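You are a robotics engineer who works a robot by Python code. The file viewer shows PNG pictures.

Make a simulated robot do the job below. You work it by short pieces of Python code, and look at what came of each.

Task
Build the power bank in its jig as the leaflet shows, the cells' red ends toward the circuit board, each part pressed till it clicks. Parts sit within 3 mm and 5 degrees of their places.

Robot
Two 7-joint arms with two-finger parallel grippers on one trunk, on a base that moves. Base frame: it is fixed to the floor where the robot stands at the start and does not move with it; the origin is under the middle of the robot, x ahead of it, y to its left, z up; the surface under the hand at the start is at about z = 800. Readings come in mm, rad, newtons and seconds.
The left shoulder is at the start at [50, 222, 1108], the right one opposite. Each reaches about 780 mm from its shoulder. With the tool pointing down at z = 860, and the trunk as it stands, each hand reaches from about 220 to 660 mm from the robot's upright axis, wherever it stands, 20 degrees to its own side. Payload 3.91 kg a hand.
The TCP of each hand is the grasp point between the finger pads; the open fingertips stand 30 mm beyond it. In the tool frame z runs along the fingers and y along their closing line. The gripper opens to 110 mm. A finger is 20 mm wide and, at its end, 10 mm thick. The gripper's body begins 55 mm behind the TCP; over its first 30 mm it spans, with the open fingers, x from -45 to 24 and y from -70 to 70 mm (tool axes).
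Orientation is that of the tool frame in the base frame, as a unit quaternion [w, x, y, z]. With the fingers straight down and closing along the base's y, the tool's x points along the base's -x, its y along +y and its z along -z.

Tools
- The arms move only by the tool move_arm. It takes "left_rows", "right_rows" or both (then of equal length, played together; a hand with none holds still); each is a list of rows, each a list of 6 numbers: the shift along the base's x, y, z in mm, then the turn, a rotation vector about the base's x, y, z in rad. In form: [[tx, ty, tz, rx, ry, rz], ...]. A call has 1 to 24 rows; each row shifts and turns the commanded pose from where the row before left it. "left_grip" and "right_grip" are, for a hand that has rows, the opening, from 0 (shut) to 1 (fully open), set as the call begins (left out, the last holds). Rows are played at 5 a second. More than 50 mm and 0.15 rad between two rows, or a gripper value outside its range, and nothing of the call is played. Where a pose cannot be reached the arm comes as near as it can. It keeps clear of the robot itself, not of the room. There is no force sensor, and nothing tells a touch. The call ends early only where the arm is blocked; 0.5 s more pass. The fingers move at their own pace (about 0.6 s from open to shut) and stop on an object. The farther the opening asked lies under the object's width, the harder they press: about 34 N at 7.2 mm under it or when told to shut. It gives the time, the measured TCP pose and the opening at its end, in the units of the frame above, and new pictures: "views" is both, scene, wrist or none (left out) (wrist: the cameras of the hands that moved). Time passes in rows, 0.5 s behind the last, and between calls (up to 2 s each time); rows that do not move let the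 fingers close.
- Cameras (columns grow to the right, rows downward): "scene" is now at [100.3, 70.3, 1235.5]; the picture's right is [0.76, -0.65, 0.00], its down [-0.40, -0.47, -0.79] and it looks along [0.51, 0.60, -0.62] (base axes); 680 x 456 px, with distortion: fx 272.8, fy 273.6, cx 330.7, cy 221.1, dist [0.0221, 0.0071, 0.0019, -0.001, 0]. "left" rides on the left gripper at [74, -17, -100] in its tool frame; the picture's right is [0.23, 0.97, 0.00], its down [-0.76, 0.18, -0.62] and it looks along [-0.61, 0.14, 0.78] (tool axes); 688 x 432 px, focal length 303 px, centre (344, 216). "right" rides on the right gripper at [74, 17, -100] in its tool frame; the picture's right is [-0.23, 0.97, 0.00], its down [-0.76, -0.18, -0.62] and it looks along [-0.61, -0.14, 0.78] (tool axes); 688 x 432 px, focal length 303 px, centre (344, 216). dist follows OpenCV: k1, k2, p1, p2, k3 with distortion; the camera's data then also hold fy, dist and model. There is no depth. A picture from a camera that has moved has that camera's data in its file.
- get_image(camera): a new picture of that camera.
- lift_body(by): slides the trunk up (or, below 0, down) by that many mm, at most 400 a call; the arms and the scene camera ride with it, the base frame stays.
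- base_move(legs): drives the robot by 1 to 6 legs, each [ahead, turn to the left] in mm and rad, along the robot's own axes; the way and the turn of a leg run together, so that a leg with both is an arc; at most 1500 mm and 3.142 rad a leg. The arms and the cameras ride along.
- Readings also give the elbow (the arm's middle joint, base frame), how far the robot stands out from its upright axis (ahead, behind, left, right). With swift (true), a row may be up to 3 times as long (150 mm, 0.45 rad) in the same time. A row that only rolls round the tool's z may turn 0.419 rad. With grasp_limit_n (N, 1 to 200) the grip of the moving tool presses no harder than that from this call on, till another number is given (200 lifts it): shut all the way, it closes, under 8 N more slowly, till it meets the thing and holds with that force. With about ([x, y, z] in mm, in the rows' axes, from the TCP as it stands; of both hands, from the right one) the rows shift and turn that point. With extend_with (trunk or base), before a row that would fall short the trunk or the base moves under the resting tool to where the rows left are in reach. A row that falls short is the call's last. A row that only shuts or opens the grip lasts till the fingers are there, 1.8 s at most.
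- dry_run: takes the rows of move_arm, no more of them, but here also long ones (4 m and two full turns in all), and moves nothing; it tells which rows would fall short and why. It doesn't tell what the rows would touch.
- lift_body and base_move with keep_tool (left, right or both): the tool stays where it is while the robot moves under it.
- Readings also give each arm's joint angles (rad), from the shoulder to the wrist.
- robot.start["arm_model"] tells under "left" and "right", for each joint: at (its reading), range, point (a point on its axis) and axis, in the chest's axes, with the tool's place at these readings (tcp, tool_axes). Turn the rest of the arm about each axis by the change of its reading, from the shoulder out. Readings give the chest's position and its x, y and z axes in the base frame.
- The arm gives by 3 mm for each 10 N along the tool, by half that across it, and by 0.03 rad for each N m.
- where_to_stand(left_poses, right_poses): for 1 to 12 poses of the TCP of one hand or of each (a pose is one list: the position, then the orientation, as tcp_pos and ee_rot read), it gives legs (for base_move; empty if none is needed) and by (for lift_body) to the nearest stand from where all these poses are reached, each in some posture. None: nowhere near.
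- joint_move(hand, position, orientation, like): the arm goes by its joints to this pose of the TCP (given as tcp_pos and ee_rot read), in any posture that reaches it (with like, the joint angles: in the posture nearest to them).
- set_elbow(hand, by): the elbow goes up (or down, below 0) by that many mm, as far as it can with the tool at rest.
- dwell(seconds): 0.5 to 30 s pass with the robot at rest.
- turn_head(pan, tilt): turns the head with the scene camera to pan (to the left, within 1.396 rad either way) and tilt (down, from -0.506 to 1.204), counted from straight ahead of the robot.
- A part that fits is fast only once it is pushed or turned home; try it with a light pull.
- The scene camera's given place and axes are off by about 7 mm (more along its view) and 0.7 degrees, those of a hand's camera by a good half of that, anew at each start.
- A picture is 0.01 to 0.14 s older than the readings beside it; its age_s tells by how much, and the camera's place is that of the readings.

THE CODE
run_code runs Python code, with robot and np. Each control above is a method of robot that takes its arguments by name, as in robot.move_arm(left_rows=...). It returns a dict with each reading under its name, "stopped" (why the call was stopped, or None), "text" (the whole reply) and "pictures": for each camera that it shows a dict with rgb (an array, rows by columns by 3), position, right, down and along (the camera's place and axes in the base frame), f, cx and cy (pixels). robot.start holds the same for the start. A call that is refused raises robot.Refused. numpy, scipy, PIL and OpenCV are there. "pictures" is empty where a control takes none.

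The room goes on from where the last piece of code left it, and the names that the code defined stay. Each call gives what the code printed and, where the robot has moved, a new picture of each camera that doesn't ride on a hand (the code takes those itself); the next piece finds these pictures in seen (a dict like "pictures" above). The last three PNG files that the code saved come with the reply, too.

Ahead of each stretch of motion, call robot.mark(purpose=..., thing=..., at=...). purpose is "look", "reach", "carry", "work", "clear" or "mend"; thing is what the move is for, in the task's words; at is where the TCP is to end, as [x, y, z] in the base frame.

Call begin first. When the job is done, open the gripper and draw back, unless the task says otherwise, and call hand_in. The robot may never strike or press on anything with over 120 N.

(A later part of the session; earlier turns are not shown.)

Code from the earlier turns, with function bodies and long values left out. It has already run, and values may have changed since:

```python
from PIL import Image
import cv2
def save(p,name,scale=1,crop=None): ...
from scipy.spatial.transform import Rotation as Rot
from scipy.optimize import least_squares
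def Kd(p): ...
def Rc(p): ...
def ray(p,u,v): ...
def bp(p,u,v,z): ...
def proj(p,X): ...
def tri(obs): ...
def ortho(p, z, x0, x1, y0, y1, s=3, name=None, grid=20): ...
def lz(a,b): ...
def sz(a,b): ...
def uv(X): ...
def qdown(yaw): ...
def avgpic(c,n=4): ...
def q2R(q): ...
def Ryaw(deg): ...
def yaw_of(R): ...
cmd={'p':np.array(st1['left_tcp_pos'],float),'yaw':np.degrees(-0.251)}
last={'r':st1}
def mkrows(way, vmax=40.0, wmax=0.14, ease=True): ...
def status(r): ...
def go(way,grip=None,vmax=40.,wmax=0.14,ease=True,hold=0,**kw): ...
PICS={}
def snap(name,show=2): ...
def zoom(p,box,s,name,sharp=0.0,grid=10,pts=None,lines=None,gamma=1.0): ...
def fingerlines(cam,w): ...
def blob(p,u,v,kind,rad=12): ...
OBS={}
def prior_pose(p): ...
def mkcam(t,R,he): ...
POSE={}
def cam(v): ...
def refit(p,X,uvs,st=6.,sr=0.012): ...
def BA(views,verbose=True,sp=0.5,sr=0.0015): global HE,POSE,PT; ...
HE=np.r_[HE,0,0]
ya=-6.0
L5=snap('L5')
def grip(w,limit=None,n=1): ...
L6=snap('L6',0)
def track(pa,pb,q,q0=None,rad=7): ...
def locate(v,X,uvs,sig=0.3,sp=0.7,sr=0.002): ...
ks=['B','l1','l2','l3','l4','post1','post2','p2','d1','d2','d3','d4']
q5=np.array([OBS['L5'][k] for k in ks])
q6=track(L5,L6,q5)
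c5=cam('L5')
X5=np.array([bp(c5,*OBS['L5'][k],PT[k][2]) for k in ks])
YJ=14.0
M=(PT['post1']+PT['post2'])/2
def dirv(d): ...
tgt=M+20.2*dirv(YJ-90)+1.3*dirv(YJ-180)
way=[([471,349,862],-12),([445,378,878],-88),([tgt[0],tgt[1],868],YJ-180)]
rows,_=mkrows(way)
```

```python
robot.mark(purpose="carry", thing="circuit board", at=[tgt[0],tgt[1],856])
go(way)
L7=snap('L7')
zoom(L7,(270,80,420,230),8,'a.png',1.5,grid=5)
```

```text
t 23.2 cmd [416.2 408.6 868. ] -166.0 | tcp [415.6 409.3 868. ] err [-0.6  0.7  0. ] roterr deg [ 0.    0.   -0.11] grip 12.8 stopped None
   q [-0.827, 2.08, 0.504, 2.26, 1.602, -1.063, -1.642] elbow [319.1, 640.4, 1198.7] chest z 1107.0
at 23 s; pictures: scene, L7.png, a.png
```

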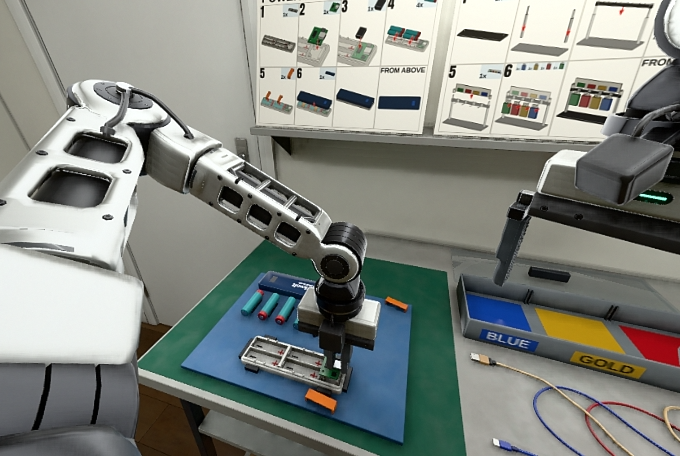

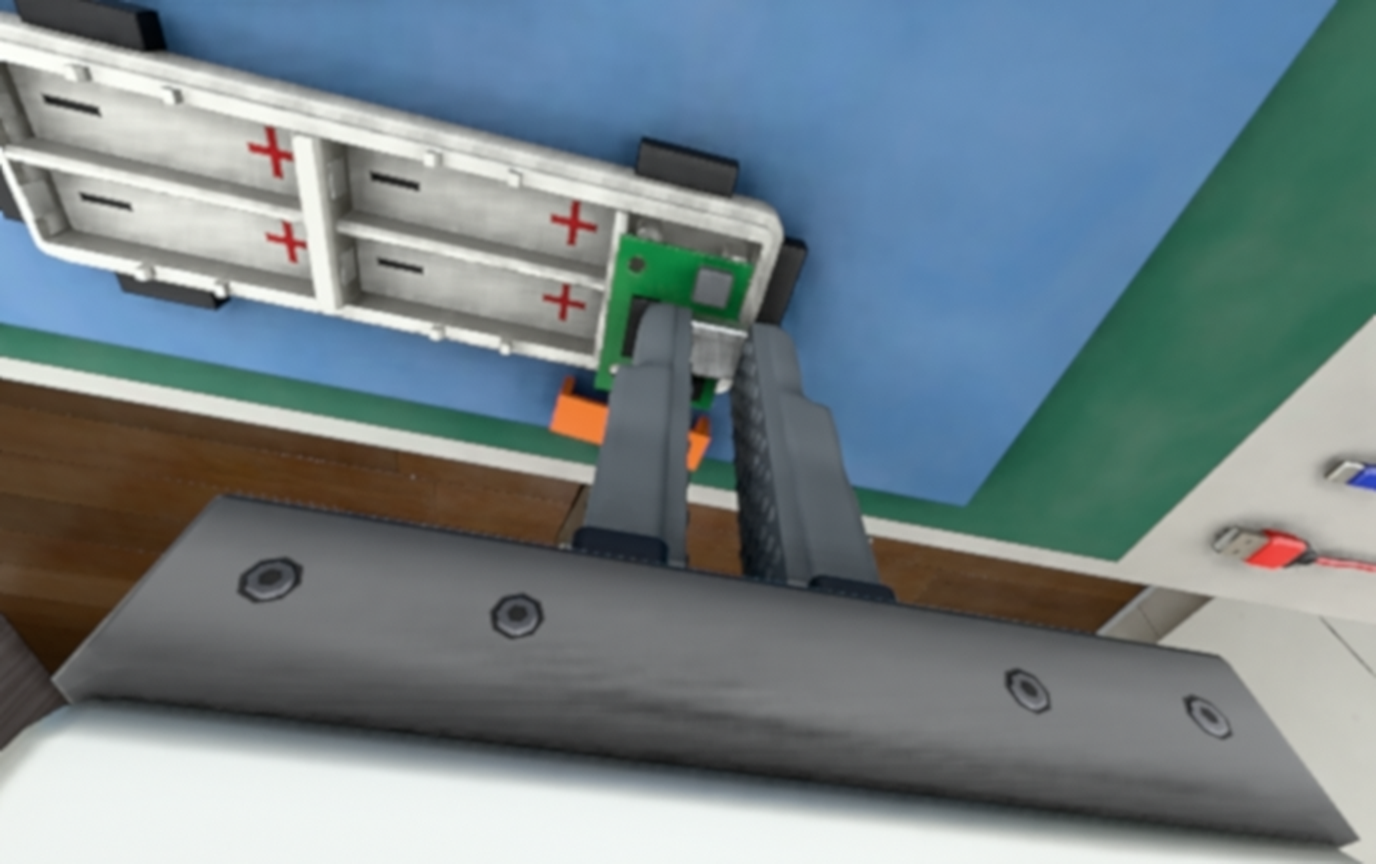

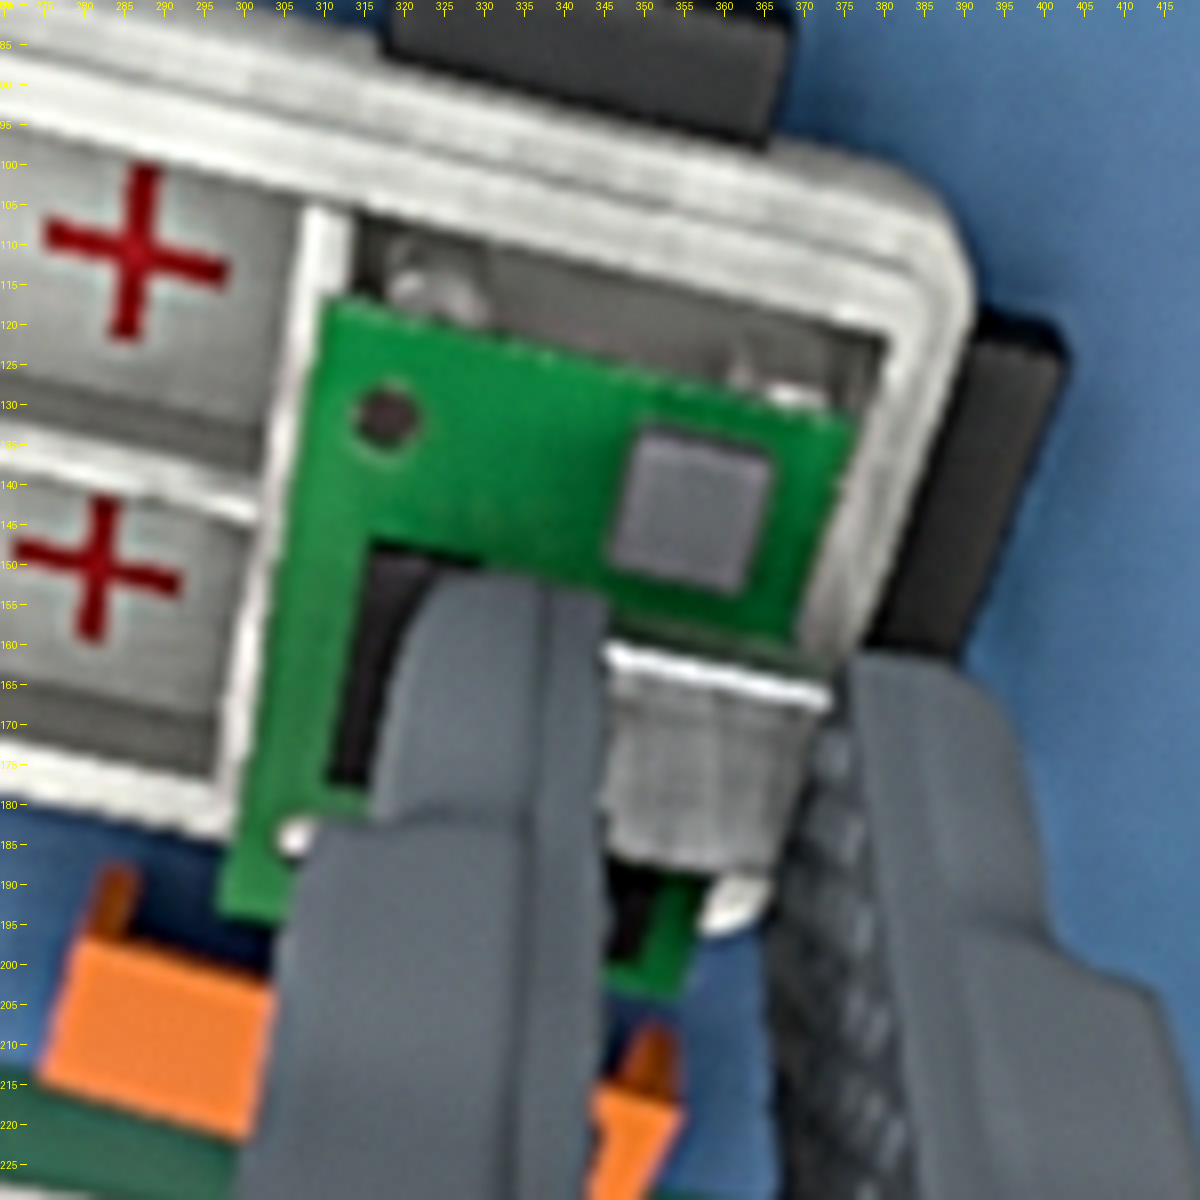

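```python
OBS['L7']=dict(p2=blob(L7,286.3,111,'red',14),p1=blob(L7,281.6,150.5,'red',13),m2=blob(L7,197,90,'dark',16),m1=blob(L7,200,132,'dark',15),m4=blob(L7,36,52,'dark',17),m3=blob(L7,53,101,'dark',16),B=(380.3,121.7),dv2=(310.6,104.8))
print(OBS['L7'])
VIEWS=['L1','L2','L3','L4','L5','L7']
names=BA(VIEWS)
for n in ['A','B','C','l1','l4','dv1','dv2','m1','m2','m3','m4','p1','p2','p3','p4','post1','post2','pin1','pin2','hA','h1','h2','bA','uA','uC','d1','d3']: print(n,PT[n].round(1),uv(PT[n]))
zoom(L7,(0,0,260,190),5,'a.png',1.5,gamma=1.8)
```

```text
{'p2': (np.float64(286.09), np.float64(111.01)), 'p1': (np.float64(281.41), np.float64(150.41)), 'm2': (np.float64(195.68), np.float64(89.9)), 'm1': (np.float64(198.43), np.float64(132.23)), 'm4': (np.float64(34.39), np.float64(51.94)), 'm3': (np.float64(51.42), np.float64(100.16)), 'B': (380.3, 121.7), 'dv2': (310.6, 104.8)}
HE [-2.36 -3.27  4.11] [0.89 0.28 0.1 ] [ 0.01 -0.39  0.71] sd [0.39 0.26 0.5 ] [0.07 0.1  0.12] [0.92 0.11 0.14]
finger res [[0.4, -0.0], [0.0, 0.3], [0.2, -0.1], [-0.2, 0.8], [0.4, 0.3], [-0.2, -0.5], [-0.2, -0.4]]
L1 d [ 0.04 -0.   -0.25] [0.01 0.03 0.04] rms 0.23 worst l1 0.73 tcp-cmd [-0.23 -0.19  0.26]
L2 d [-0.29  0.66  0.19] [ 0.01  0.03 -0.01] rms 0.24 worst l2 0.74 tcp-cmd [ 0.42 -0.02 -0.32]
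L3 d [0.78 0.21 0.43] [0.04 0.03 0.08] rms 0.19 worst A 0.88 tcp-cmd [-0.36  0.44  0.1 ]
L4 d [-0.35 -0.25 -1.02] [-0.02 -0.02 -0.04] rms 0.15 worst d1 0.41 tcp-cmd [ 0.23  0.36 -0.62]
L5 d [-0.49  0.01 -0.03] [-0.08 -0.07 -0.14] rms 0.2 worst d1 0.67 tcp-cmd [-0.35  0.58 -0.44]
L7 d [ 0.43 -0.6   0.45] [ 0.05 -0.03  0.06] rms 0.3 worst dv2 0.89 tcp-cmd [-0.41  0.31  1.16]
A [398.6 396.8 820.7] [479.2 294.5 820.7]
B [438.6 406.8 820.2] [520.4 295.  820.2]
C [397.3 575.1 820.4] [518.9 468.2 820.4]
l1 [402.6 400.5 820.7] [483.9 297.2 820.7]
l4 [432.4 413.3 820.1] [515.9 302.8 820.1]
dv1 [390.4 430.2 823.1] [478.9 328.9 823.1]
dv2 [430.4 440.5 822.2] [520.2 329.7 822.2]
m1 [385.9 487.9 810.9] [487.8 386.  810.9]
m2 [407.7 493.2 811. ] [510.3 386.2 811. ]
m3 [368.9 557.6 811. ] [487.3 457.8 811. ]
m4 [390.6 563.  811. ] [509.6 458.1 811. ]
p1 [396.5 444.6 811. ] [488.2 341.5 811. ]
p2 [418.3 450.  810.9] [510.6 341.7 810.9]
p3 [379.4 514.2 812. ] [487.5 413.1 812. ]
p4 [401.1 519.5 811.9] [509.8 413.3 811.9]
post1 [398.  424.8 820.5] [485.1 321.8 820.5]
post2 [426.2 431.8 820.2] [514.1 322.2 820.2]
pin1 [398.2 424.7 826.4] [485.2 321.7 826.4]
pin2 [426.3 431.8 825.8] [514.2 322.1 825.8]
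hA [454.6 328.3 808. ] [517.9 214.9 808. ]
h1 [494.3 359.4 809.4] [563.7 236.  809.4]
h2 [522.6 353.3 809.5] [589.8 223.6 809.5]
bA [447.9 324.1 808.4] [510.5 212.4 808.4]
uA [464.2 341.8 813.2] [530.4 225.9 813.2]
uC [478.6 354.6 814.2] [547.4 235.  814.2]
d1 [470.1 481.3 814.5] [568.3 360.3 814.5]
d3 [472.7 506.1 814.9] [576.4 383.8 814.9]
at 23 s; pictures: a.png
```

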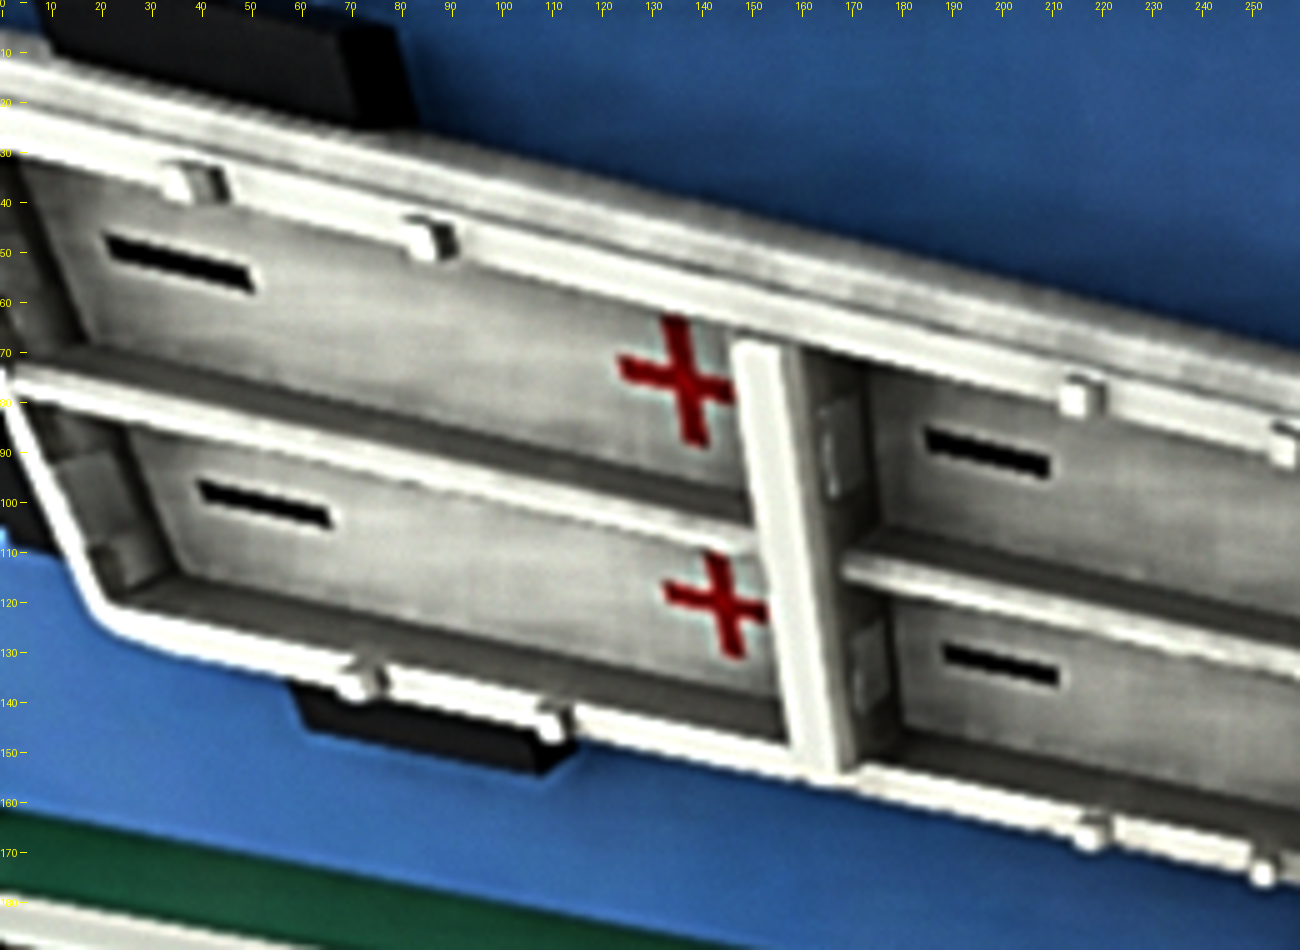

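```python
YJ=13.78
c7=cam('L7'); t7=POSE['L7'][0]
PCBM=np.array([[-14.55,0],[-20.6,-5.1],[20.6,-5.1],[20.6,26.1],[-20.6,26.1]])
q=np.array([(317.9,131.9),(309.75,116.1),(296.5,193.75),(354.75,204.25),(376.4,131.75)])
def fit2d(c,Mdl,q,x0,fixz=None):
    def W(x):
        a=np.radians(x[3]); return np.c_[x[0]+Mdl[:,0]*np.cos(a)-Mdl[:,1]*np.sin(a),x[1]+Mdl[:,0]*np.sin(a)+Mdl[:,1]*np.cos(a),x[2]+(Mdl[:,2] if Mdl.shape[1]>2 else np.zeros(len(Mdl)))]
    s=least_squares(lambda x:np.r_[(proj(c,W(x))-q).ravel(),0 if fixz is None else (x[2]-fixz)*100],x0)
    print('fit',s.x.round(2),'res',(proj(c,W(s.x))-q).round(1).tolist()); return s.x
x=fit2d(c7,PCBM,q,[412,428,835,-166]); print('tool z of board top',t7[2]-x[2])
x=fit2d(c7,PCBM,q,[412,428,835,-166],t7[2]-34)
M=(PT['post1']+PT['post2']+PT['pin1']+PT['pin2'])/4; print(M,t7, (M-x[:3]).round(2), np.degrees(np.arctan2(*(PT['pin2']+PT['post2']-PT['pin1']-PT['post1'])[1::-1])))
```

```text
fit [ 411.32  429.67  834.34 -165.84] res [[-0.0, 0.1], [-1.0, 0.4], [0.1, -0.9], [0.1, -0.1], [0.9, 0.4]]
tool z of board top 34.82149370174011
fit [ 411.68  429.8   835.16 -165.84] res [[-0.1, -0.0], [-1.2, 0.2], [-0.1, -0.7], [0.2, 0.2], [1.2, 0.3]]
[412.17543877 428.26750419 823.23373159] [415.74402805 408.90723653 869.16002905] [  0.49  -1.53 -11.93] 14.100727437479287
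at 23 s; pictures: none, as the robot has not moved
```

```python
go([(cmd['p']+[0.6,-1.5,-6.5],YJ-180+0.1)],vmax=4)
L8=snap('L8',0)
def loc_marks(v,keys=('p1','p2','p3','p4','m1','m2','m3','m4'),sp=0.7):
    p=PICS[v]; c=mkcam(*prior_pose(p),HE); X=[];q=[]
    for k in keys:
        a=proj(c,PT[k])[0]
        if not(12<a[0]<676 and 12<a[1]<300): continue
        rad=int(np.clip(9*303/((PT[k]-c['position'])@c['along']),7,20))
        b=blob(p,a[0],a[1],'red' if k[0]=='p' else 'dark',rad)
        if np.hypot(*(np.array(b)-a))<6: X.append(PT[k]);q.append(b); OBS.setdefault(v,{})[k]=b
    e=locate(v,X,q,0.2,sp); print(e.round(1).tolist())
loc_marks('L8',('p1','p2','m1','m2','m3','m4'))
c8=cam('L8');t8=POSE['L8'][0]
q8=track(L7,L8,q[:1]);print(q8-q[:1])
print('hole',bp(c8,*blob(L8,317.9,131.9,'hole',7),t8[2]-34.4),bp(c8,317.9,131.9,t8[2]-34.4),'pin',PT['pin2'])
zoom(L8,(280,95,400,215),10,'a.png',1.5,grid=5,pts=proj(c8,[PT['pin2'],PT['pin1']]))
```

```text
t 24.0 cmd [416.8 407.1 861.5] -166.1 | tcp [416.8 408.8 862.7] err [0.  1.7 1.2] roterr deg [-0.01  0.11  0.13] grip 12.8 stopped None
   q [-0.85, 2.093, 0.504, 2.255, 1.588, -1.044, -1.63] elbow [321.8, 641.2, 1197.9] chest z 1107.0
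L8 tcp [415.93 408.07 863.2 ] -cmd [-0.83  0.98  1.7 ] roterr [0.02 0.04 0.28] shift [-0.92 -0.53  0.61] rms 0.11
[[-0.1, 0.0], [0.0, 0.0], [-0.1, -0.1], [0.2, -0.0], [0.2, 0.1], [-0.2, 0.0]]
[[-0.32269897  1.09946594]]
hole [425.26951524 432.47765686 828.80103873] [425.75079837 432.44146458 828.80103873] pin [426.2941442  431.79783089 825.8314413 ]
at 24 s; pictures: scene, a.png
```

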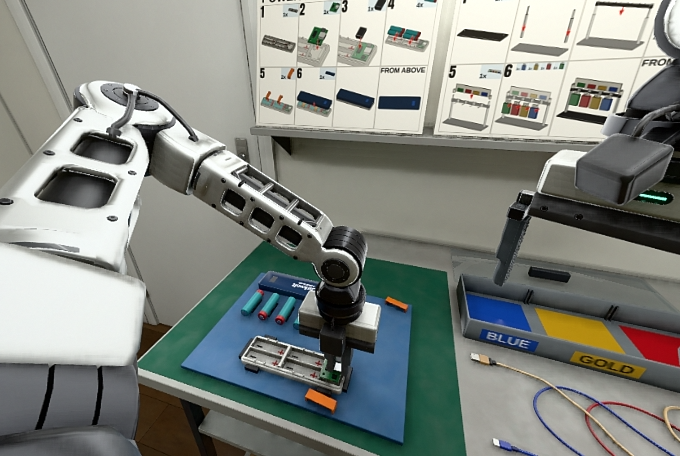

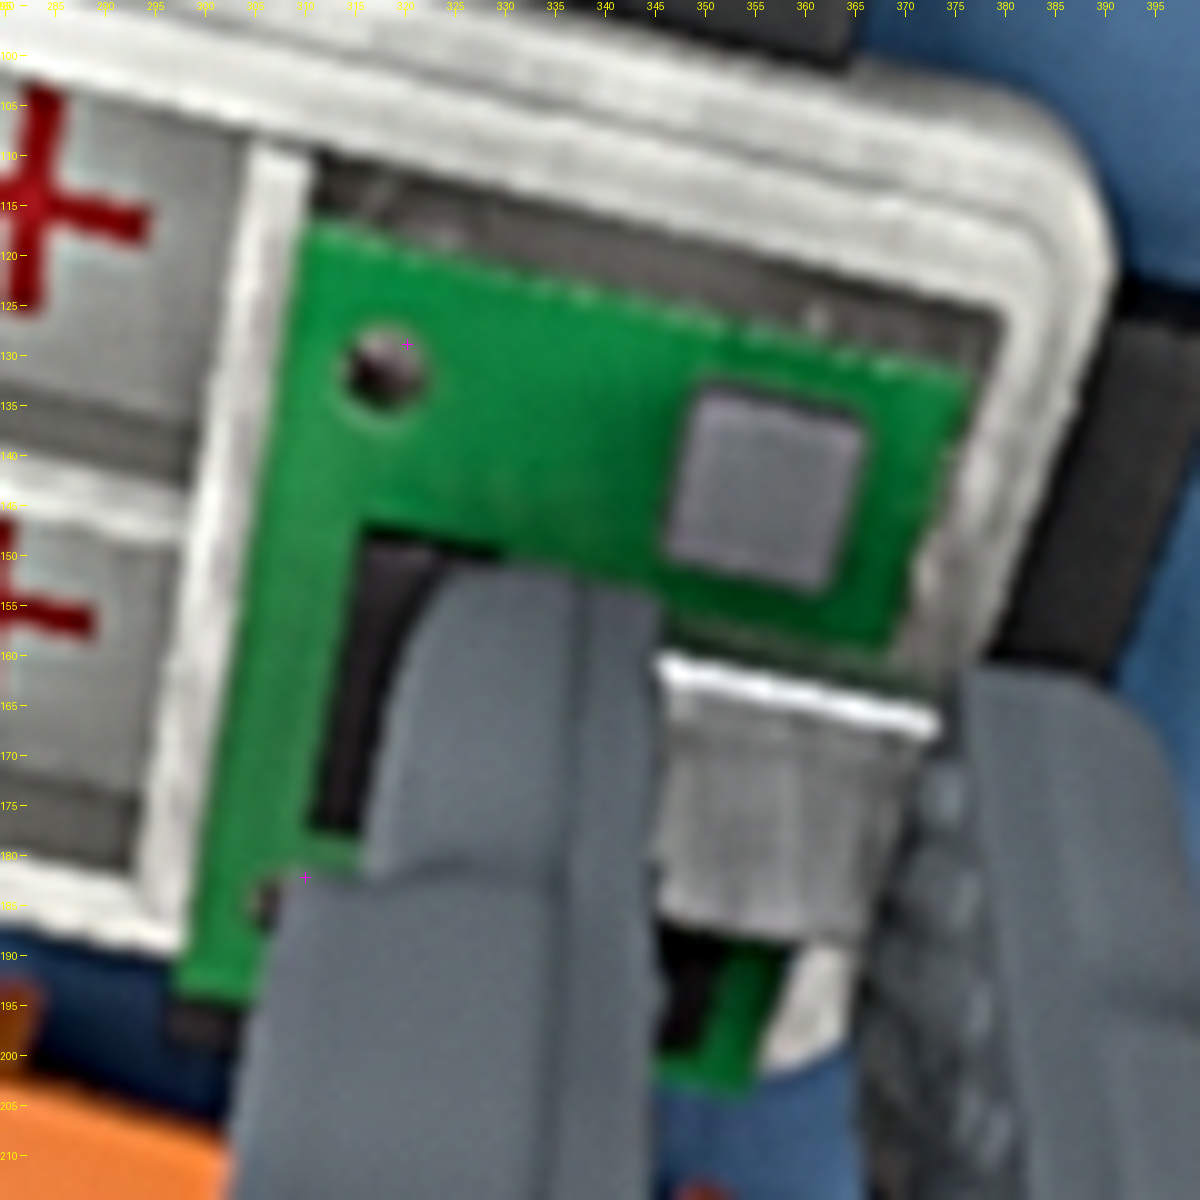

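```python
go([(cmd['p']+[0.55,-0.7,-1.0],cmd['yaw']-0.3),(cmd['p']+[0.55,-0.7,-7.0],cmd['yaw']-0.3)],vmax=2,ease=False)
L9=snap('L9',0)
loc_marks('L9',('p1','p2','m1','m2','m3','m4'))
c9=cam('L9')
print(track(L7,L9,q[1:])-q[1:])
zoom(L9,(280,95,400,215),10,'a.png',1.5,grid=5,pts=proj(c9,[PT['pin2'],PT['pin1']]))
```

```text
t 25.2 cmd [417.3 406.4 854.5] -166.4 | tcp [417.4 407.3 856.2] err [0.1 0.9 1.7] roterr deg [0.33 0.15 0.2 ] grip 12.8 stopped None
   q [-0.878, 2.11, 0.504, 2.244, 1.573, -1.023, -1.627] elbow [326.5, 632.7, 1194.2] chest z 1107.1
L9 tcp [416.63 407.06 856.39] -cmd [-0.67  0.67  1.89] roterr [0.25 0.11 0.1 ] shift [-0.35  0.57  0.18] rms 0.09
[[-0.1, 0.0], [0.1, 0.0], [-0.1, -0.1], [0.2, 0.0], [-0.0, 0.0]]
[[-12.39572144  45.60690918]
 [ -0.98294067  14.37922668]
 [-54.94320679   6.76301575]
 [-22.63623657 -13.71725464]]
at 25 s; pictures: scene, a.png
```

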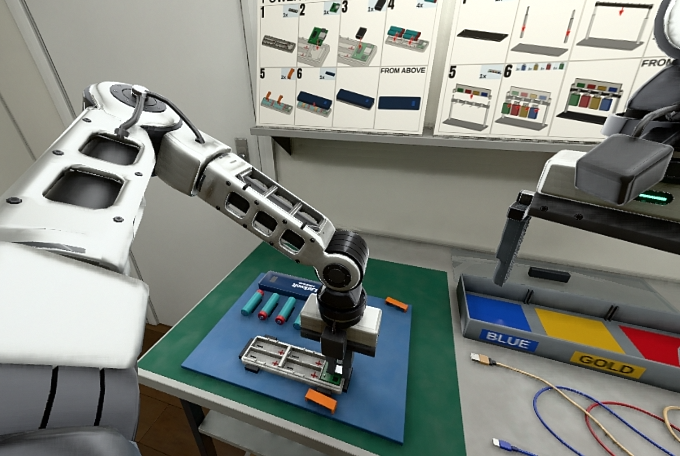

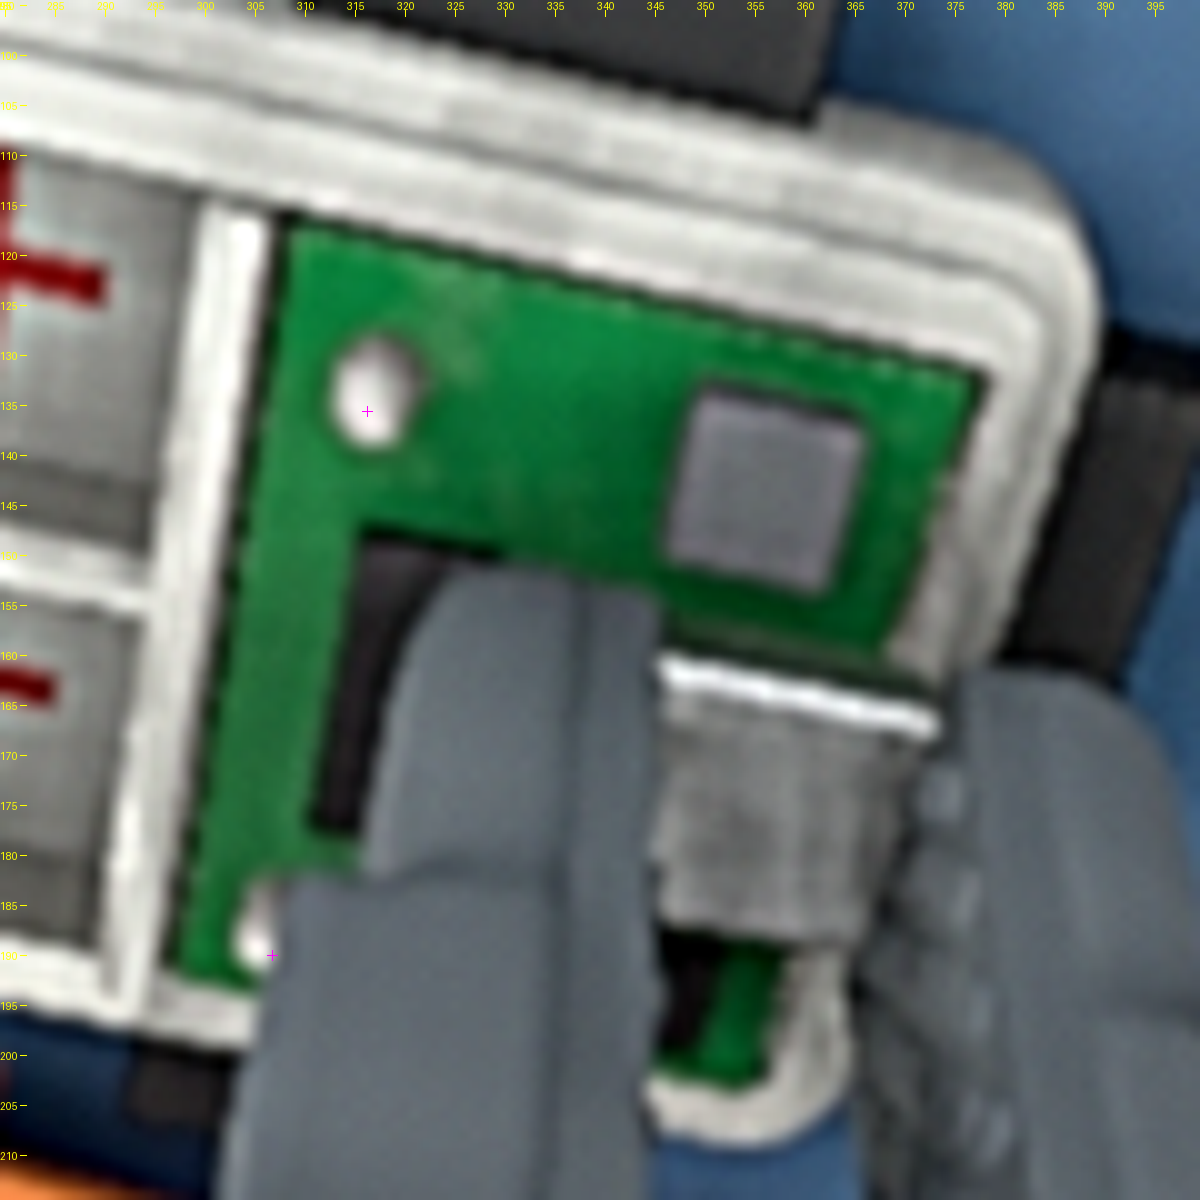

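```python
robot.mark(purpose="work", thing="circuit board", at=[416.6,407,855])
p_seat=cmd['p'].copy()
go([(p_seat+[0,0,-8.0],cmd['yaw'])],vmax=3,ease=False)
L10=snap('L10',0)
loc_marks('L10',('p1','p2','m1','m2','m3','m4'))
zoom(L10,(280,95,400,215),10,'a.png',1.5,grid=5,pts=proj(cam('L10'),[PT['pin2'],PT['pin1']]))
```

```text
t 26.0 cmd [417.3 406.4 846.5] -166.4 | tcp [416.7 406.5 854.7] err [-0.6  0.1  8.2] roterr deg [ 0.47 -0.06  0.2 ] grip 12.9 stopped None
   q [-0.885, 2.117, 0.504, 2.241, 1.567, -1.019, -1.62] elbow [328.3, 630.4, 1196.4] chest z 1107.4
L10 tcp [416.43 406.82 855.91] -cmd [-0.87  0.42  9.41] roterr [ 0.48 -0.17  0.06] shift [-0.23  0.87  0.61] rms 0.07
[[-0.1, -0.0], [0.0, 0.1], [0.1, -0.0], [0.0, -0.0], [-0.1, -0.0]]
at 26 s; pictures: scene, a.png
```

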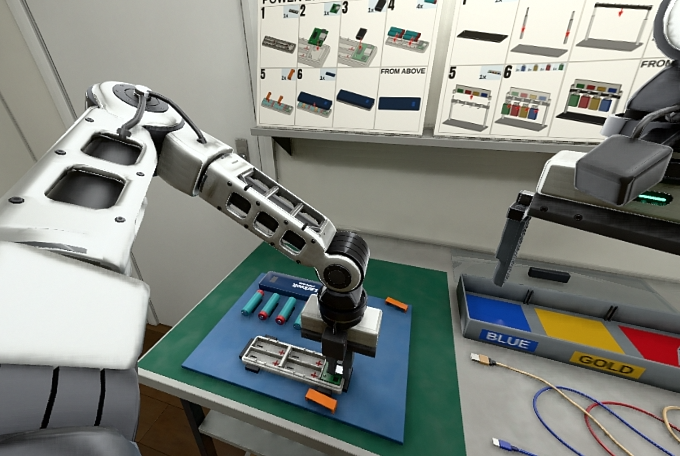

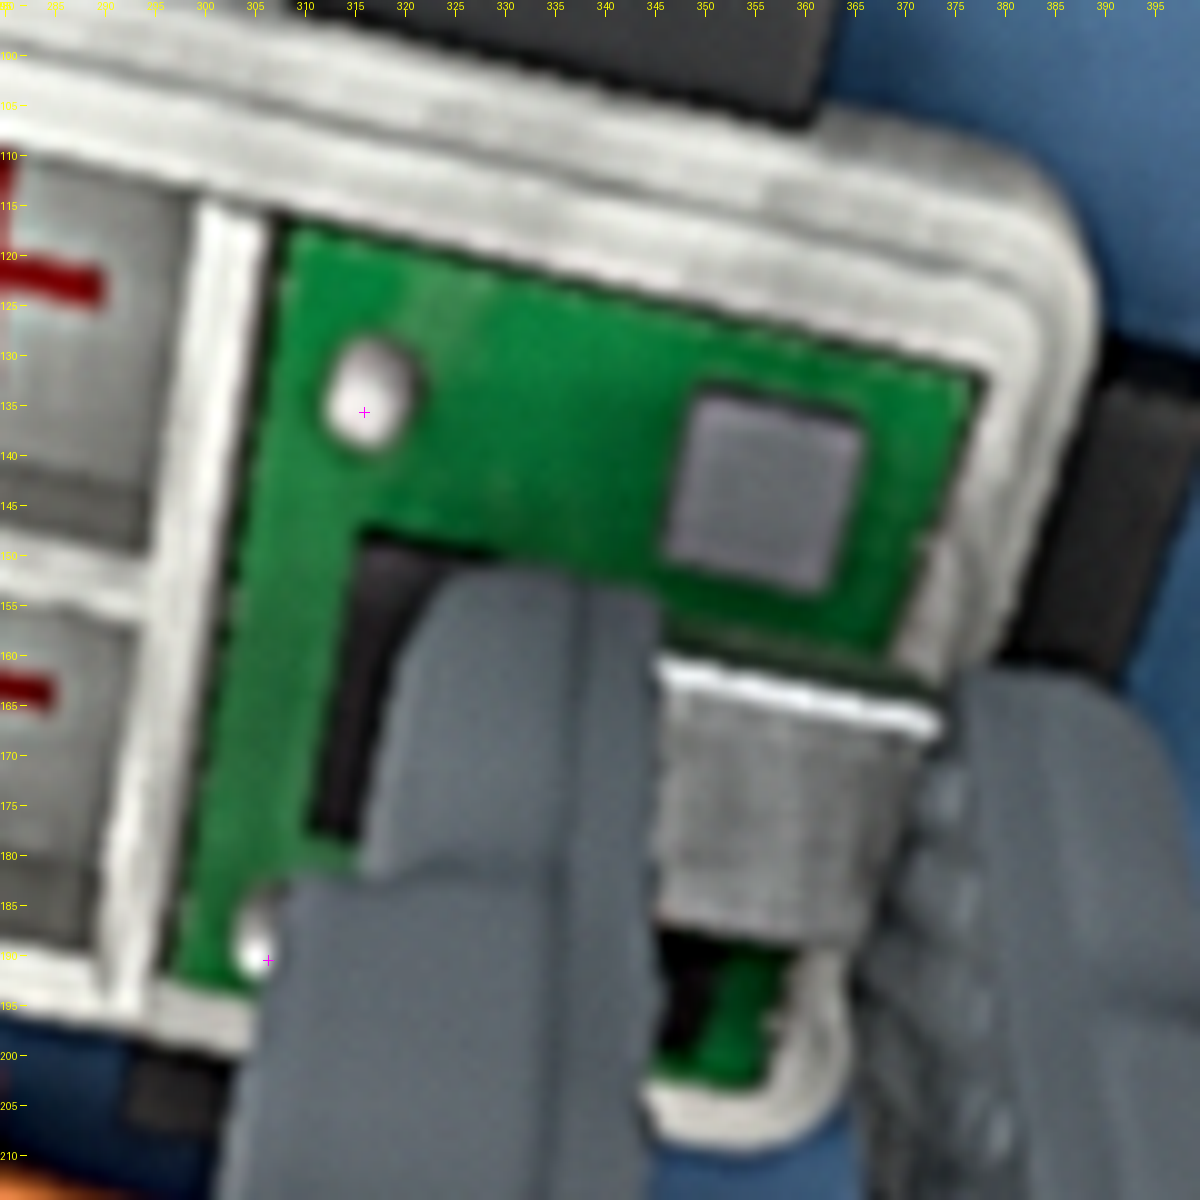

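```python
go([([p_seat[0]-0.3,p_seat[1]-0.1,858.3],cmd['yaw'])],vmax=6,ease=False)
L11=snap('L11',0)
loc_marks('L11',('p1','p2','m1','m2','m3','m4'))
a=zoom(L10,(250,60,420,230),4,None,1.5,grid=10);b=zoom(L11,(250,60,420,230),4,None,1.5,grid=10)
def side(ims,name):
    im=Image.new('RGB',(sum(i.width for i in ims),max(i.height for i in ims)));x=0
    for i in ims: im.paste(i,(x,0));x+=i.width
    im.save(name)
side([a,b],'a.png')
qq=np.array([(481,252),(557,279),(75,18),(322,72),(402,127),(284,190),(282,116),(317,133),(355,143)])
print((track(L10,L11,qq)-qq).round(2))
```

```text
t 26.8 cmd [417.  406.3 858.3] -166.4 | tcp [416.4 406.  858.8] err [-0.6 -0.3  0.5] roterr deg [-0.01  0.11 -0.03] grip 12.8 stopped None
   q [-0.864, 2.105, 0.501, 2.246, 1.581, -1.028, -1.634] elbow [326.1, 636.4, 1197.3] chest z 1106.8
L11 tcp [416.56 407.19 859.16] -cmd [-0.44  0.9   0.86] roterr [-0.    0.1   0.06] shift [0.06 1.22 0.28] rms 0.05
[[-0.0, 0.0], [-0.0, 0.0], [0.1, -0.1], [0.0, -0.1], [-0.0, 0.1]]
[[ 8.94 -2.91]
 [-0.25 -4.61]
 [ 5.49  0.29]
 [ 1.59 -1.25]
 [-0.87 -2.49]
 [ 0.79 -3.28]
 [ 1.3  -2.13]
 [ 0.96 -1.6 ]
 [-0.08 -0.01]]
at 27 s; pictures: scene, a.png
```

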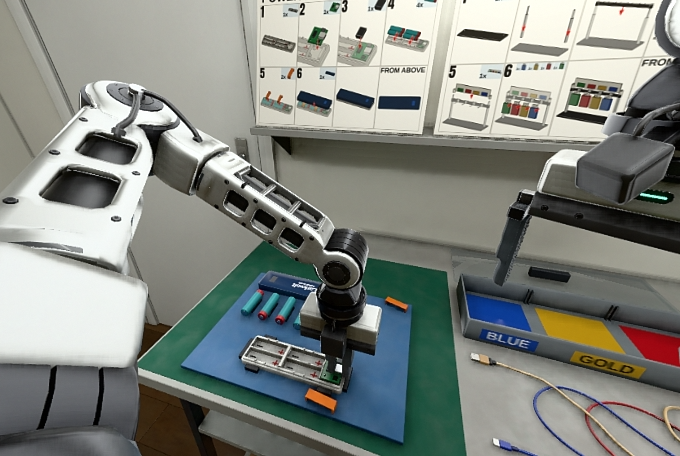

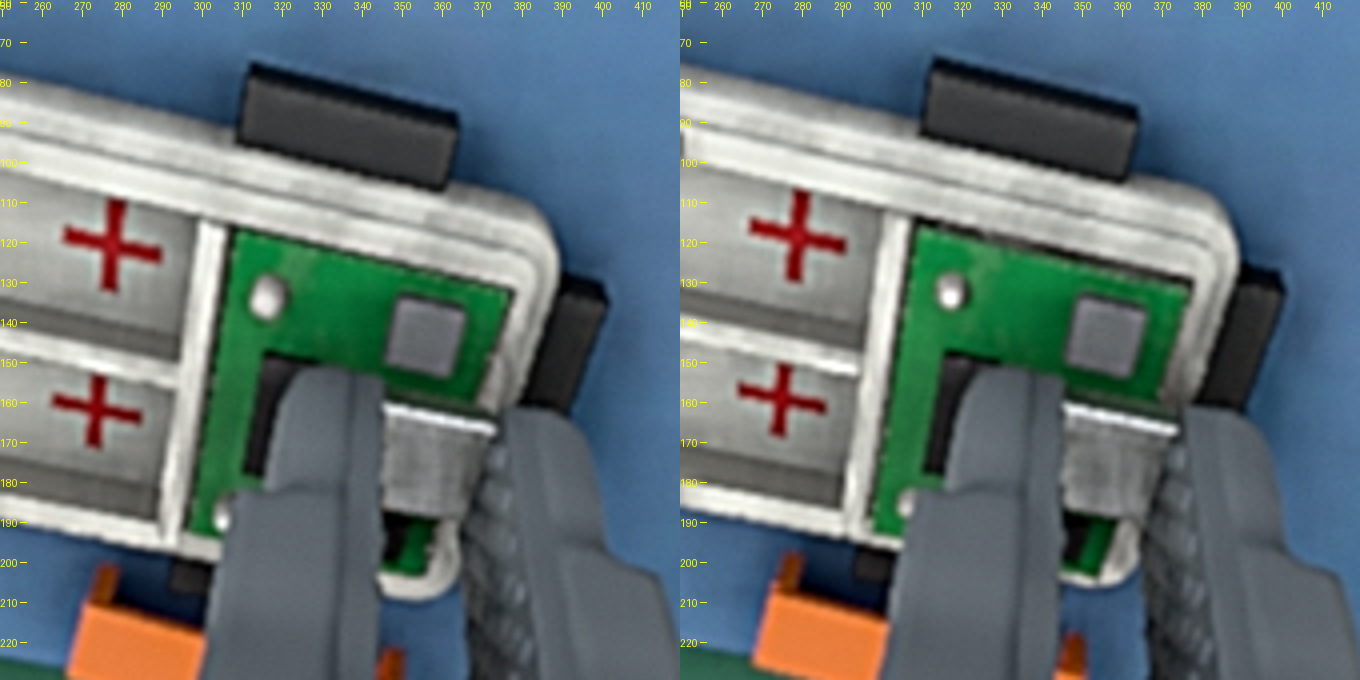

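```python
robot.mark(purpose="mend", thing="circuit board", at=[416.6,407,855])
x0,y0=417.15,406.2
go([([x0,y0,870],cmd['yaw'])],vmax=7,ease=False)
L12=snap('L12',0)
loc_marks('L12',('p1','p2','m1','m2','m3','m4'))
c=cam('L12');t=POSE['L12'][0]
print('hole',bp(c,317.9,131.9,t[2]-34.4),'pin',PT['pin2'])
zoom(L12,(280,95,400,215),8,'a.png',1.5,grid=5,pts=[(317.9,131.9),(309.75,116.1),(296.5,193.75),(354.75,204.25),(376.4,131.75)])
```

```text
t 27.5 cmd [417.2 406.2 870. ] -166.4 | tcp [417.1 406.6 870.4] err [-0.   0.4  0.4] roterr deg [-0.01  0.11  0.09] grip 12.8 stopped None
   q [-0.824, 2.093, 0.506, 2.257, 1.616, -1.059, -1.649] elbow [321.4, 641.0, 1201.8] chest z 1107.1
L12 tcp [416.17 407.16 871.29] -cmd [-0.98  0.96  1.29] roterr [0.04 0.08 0.08] shift [-0.75  0.54  0.98] rms 0.11
[[-0.1, 0.2], [-0.2, -0.0], [0.3, -0.0], [0.1, -0.1], [-0.0, 0.0], [-0.1, 0.0]]
hole [426.17632866 431.45536985 836.89334318] pin [426.2941442  431.79783089 825.8314413 ]
at 28 s; pictures: scene, a.png
```

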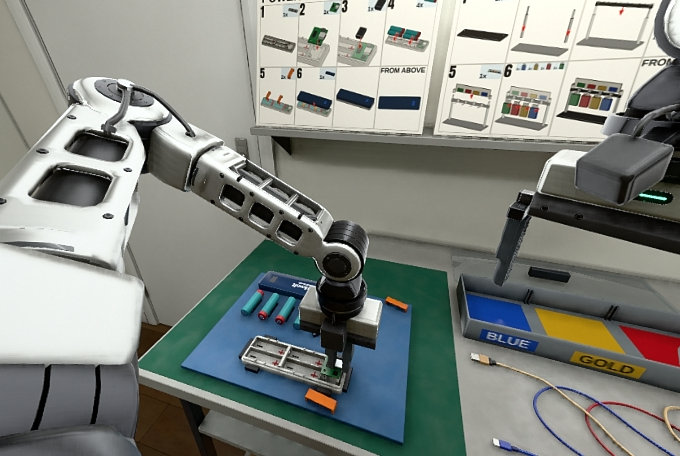

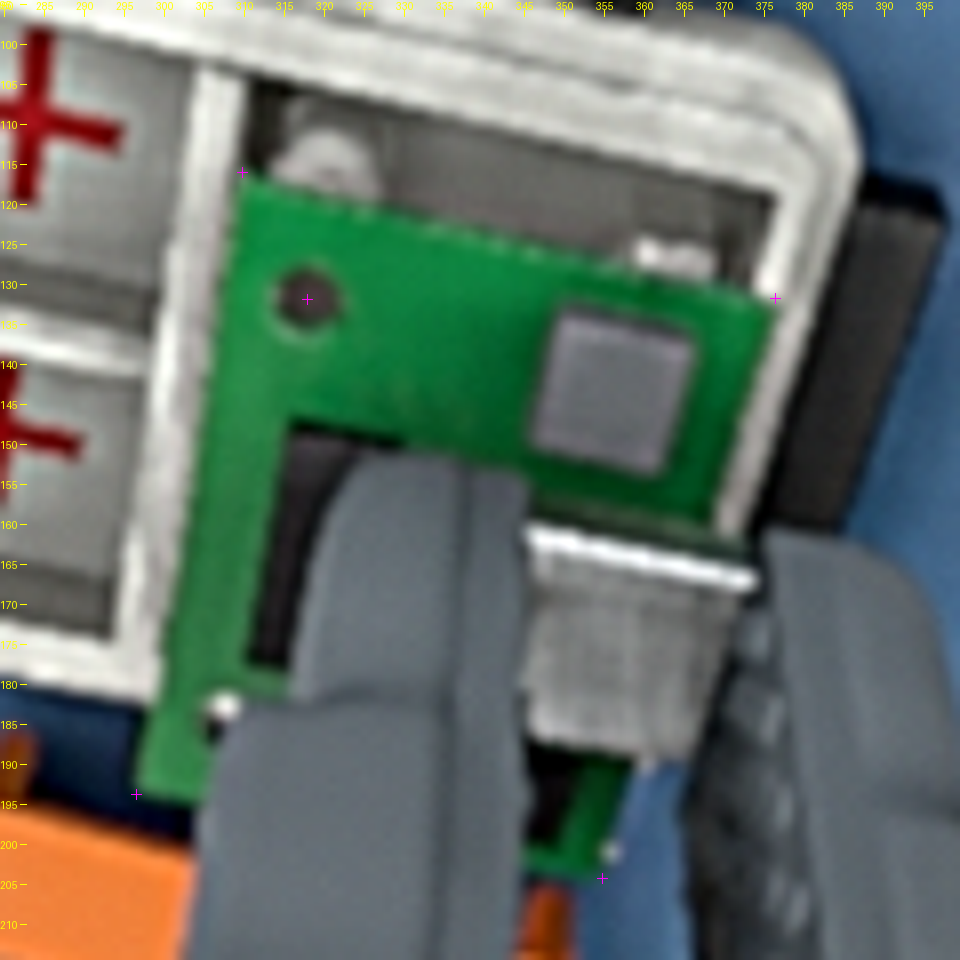

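```python
x0,y0=417.2,406.4
go([([x0,y0,863],cmd['yaw']),([x0,y0,855],cmd['yaw']),([x0,y0,844],cmd['yaw'])],vmax=4,ease=False)
L13=snap('L13',0)
loc_marks('L13',('p1','p2','m1','m2','m3','m4'))
zoom(L13,(280,95,400,215),8,'a.png',1.5,grid=5,pts=proj(cam('L13'),[PT['pin2'],PT['pin1']]))
```

```text
t 29.2 cmd [417.2 406.4 844. ] -166.4 | tcp [418.  405.4 855.1] err [ 0.8 -1.  11.1] roterr deg [ 0.71 -0.15  0.09] grip 12.9 stopped None
   q [-0.885, 2.126, 0.499, 2.239, 1.567, -1.012, -1.616] elbow [328.3, 633.2, 1197.9] chest z 1107.7
L13 tcp [416.44 406.73 855.52] -cmd [-0.76  0.33 11.52] roterr [ 0.65 -0.19  0.09] shift [-1.13  0.95  0.57] rms 0.07
[[-0.1, -0.0], [0.0, 0.1], [0.2, -0.0], [-0.1, -0.0], [-0.0, -0.0]]
at 29 s; pictures: scene, a.png
```

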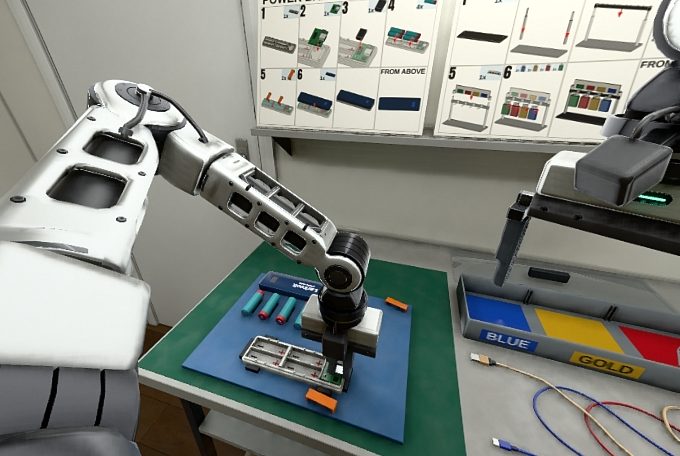

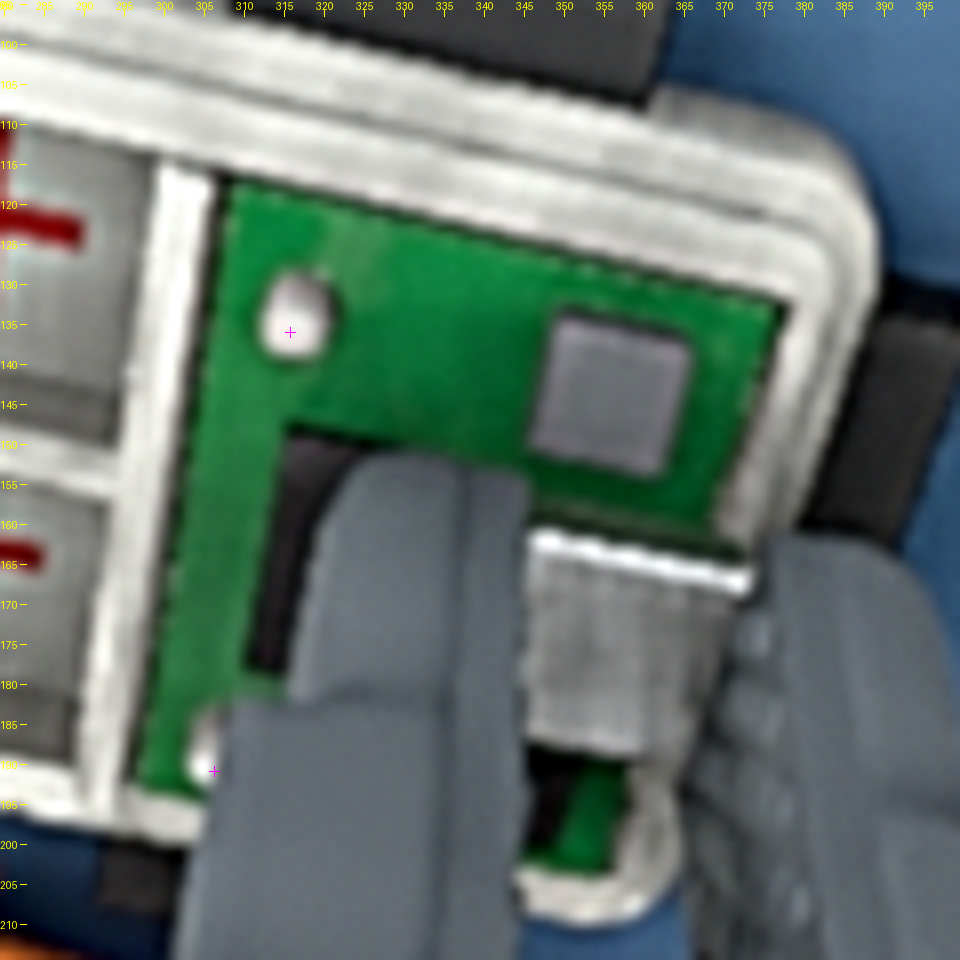

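```python
robot.mark(purpose="work", thing="circuit board", at=[416.6,407,858])
go([([x0-0.1,y0-0.1,857.8],cmd['yaw'])],vmax=7,ease=False)
L14=snap('L14',0)
loc_marks('L14',('p1','p2','m1','m2','m3','m4'))
side([zoom(L13,(250,60,420,230),4,None,1.5,grid=10),zoom(L14,(250,60,420,230),4,None,1.5,grid=10)],'a.png')
qq=np.array([(557,279),(312,76),(402,133),(278,121),(317,133),(355,143)])
print((track(L13,L14,qq)-qq).round(2))
```

```text
t 30.1 cmd [417.1 406.3 857.8] -166.4 | tcp [417.2 405.7 858.4] err [ 0.1 -0.6  0.6] roterr deg [-0.01  0.11  0.09] grip 12.8 stopped None
   q [-0.86, 2.11, 0.494, 2.25, 1.581, -1.021, -1.63] elbow [324.8, 637.4, 1198.0] chest z 1106.8
L14 tcp [416.02 407.11 858.65] -cmd [-1.08  0.81  0.85] roterr [0.04 0.07 0.13] shift [-0.71  1.49  0.51] rms 0.06
[[-0.0, 0.1], [-0.1, -0.0], [-0.0, -0.1], [0.1, 0.0], [-0.0, 0.1]]
[[-6.14e+01 -4.74e+00]
 [ 1.16e+00 -4.02e+00]
 [ 6.50e-01 -4.36e+00]
 [ 1.44e+00 -3.24e+00]
 [ 1.22e+00 -2.57e+00]
 [ 3.90e-01  4.00e-02]]
at 30 s; pictures: scene, a.png
```

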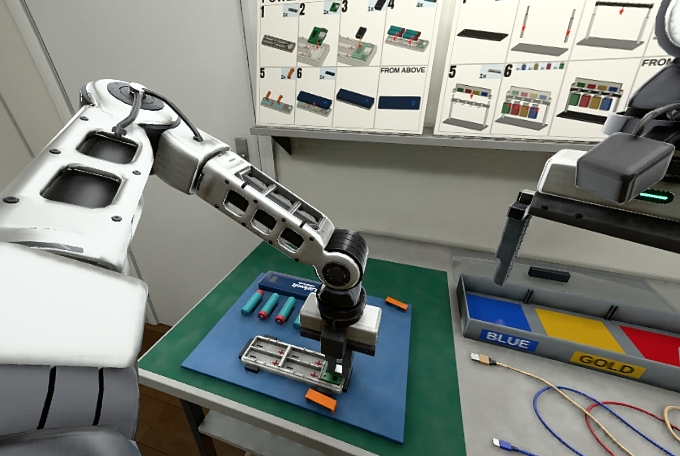

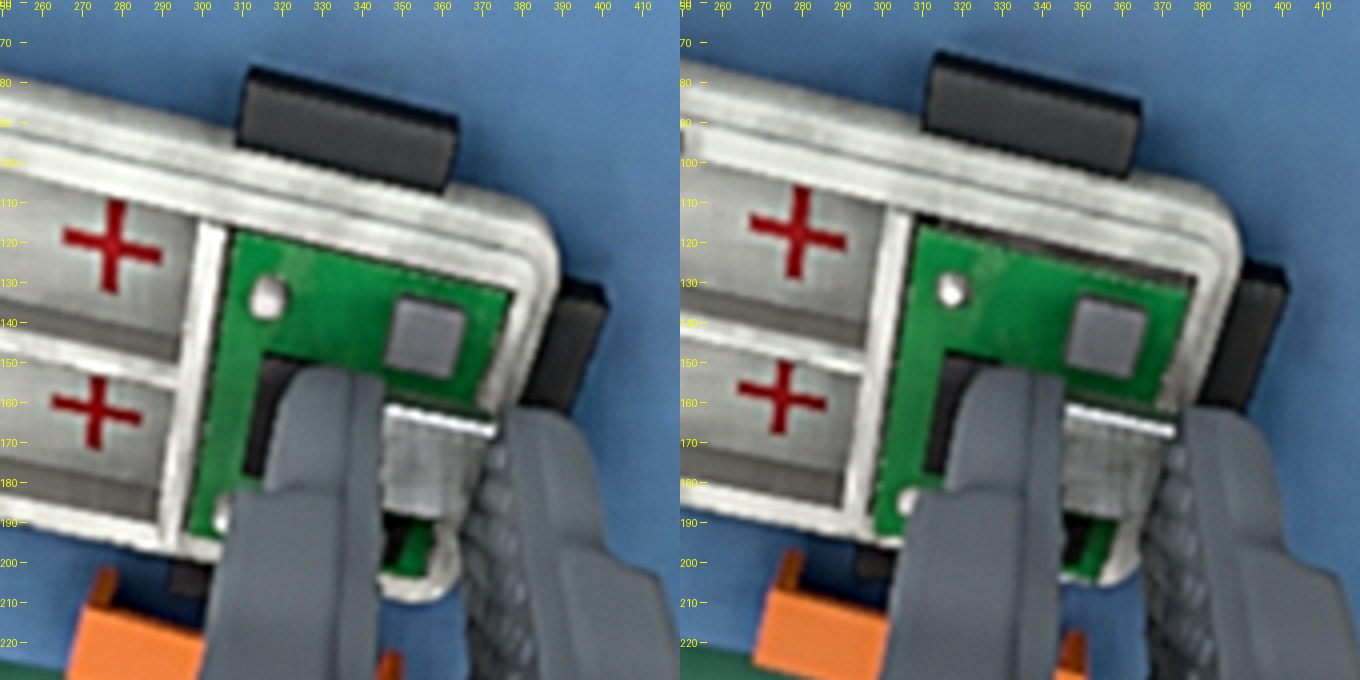

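```python
robot.mark(purpose="mend", thing="circuit board", at=[416.6,407,855])
Y=cmd['yaw']
go([([x0,y0,872],Y)],vmax=8,ease=False)
go([([x0,y0,863],Y),([x0,y0,855],Y),([x0,y0,847],Y)],vmax=4,ease=False)
L15=snap('L15',0); loc_marks('L15',('p1','p2','m1','m2','m3','m4'))
robot.mark(purpose="work", thing="circuit board", at=[416.6,407,857])
go([([x0,y0,854],Y),([x0,y0,856.3],Y)],vmax=2.5,ease=False)
L16=snap('L16',0); loc_marks('L16',('p1','p2','m1','m2','m3','m4'))
side([zoom(L15,(290,100,390,200),7,None,1.5,grid=10),zoom(L16,(290,100,390,200),7,None,1.5,grid=10)],'a.png')
qq=np.array([(312,76),(402,133),(278,121),(317,133),(355,143)])
print((track(L15,L16,qq)-qq).round(2))
```

```text
t 30.8 cmd [417.2 406.4 872. ] -166.4 | tcp [416.3 406.9 872.6] err [-0.9  0.5  0.6] roterr deg [-0.01  0.11 -0.03] grip 12.8 stopped None
   q [-0.831, 2.08, 0.522, 2.258, 1.611, -1.075, -1.649] elbow [318.8, 640.0, 1200.3] chest z 1107.8
t 32.6 cmd [417.2 406.4 847. ] -166.4 | tcp [417.4 406.1 854.7] err [ 0.2 -0.3  7.7] roterr deg [ 0.58 -0.05  0.2 ] grip 12.9 stopped None
   q [-0.895, 2.115, 0.513, 2.239, 1.564, -1.023, -1.618] elbow [328.8, 633.6, 1199.7] chest z 1109.5
L15 tcp [416.48 406.86 855.66] -cmd [-0.72  0.46  8.66] roterr [ 0.54 -0.05  0.11] shift [-0.34  0.67  0.28] rms 0.1
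[[-0.1, -0.0], [-0.0, 0.0], [0.3, 0.0], [-0.1, -0.1], [-0.0, -0.0]]
t 33.9 cmd [417.2 406.4 856.3] -166.4 | tcp [416.9 405.6 857.1] err [-0.3 -0.8  0.8] roterr deg [-0.13  0.1   0.09] grip 12.8 stopped None
   q [-0.88, 2.101, 0.508, 2.244, 1.573, -1.026, -1.63] elbow [324.6, 636.7, 1195.9] chest z 1109.5
L16 tcp [416.72 407.25 857.67] -cmd [-0.48  0.85  1.37] roterr [0.02 0.08 0.09] shift [0.02 0.78 0.71] rms 0.06
[[0.0, 0.0], [-0.1, -0.0], [0.1, -0.0], [0.0, -0.0], [-0.1, 0.0]]
[[ 0.62 -0.8 ]
 [-0.44 -1.59]
 [ 0.78 -0.88]
 [ 0.85 -0.53]
 [-0.04 -0.15]]
at 34 s; pictures: scene, a.png
```

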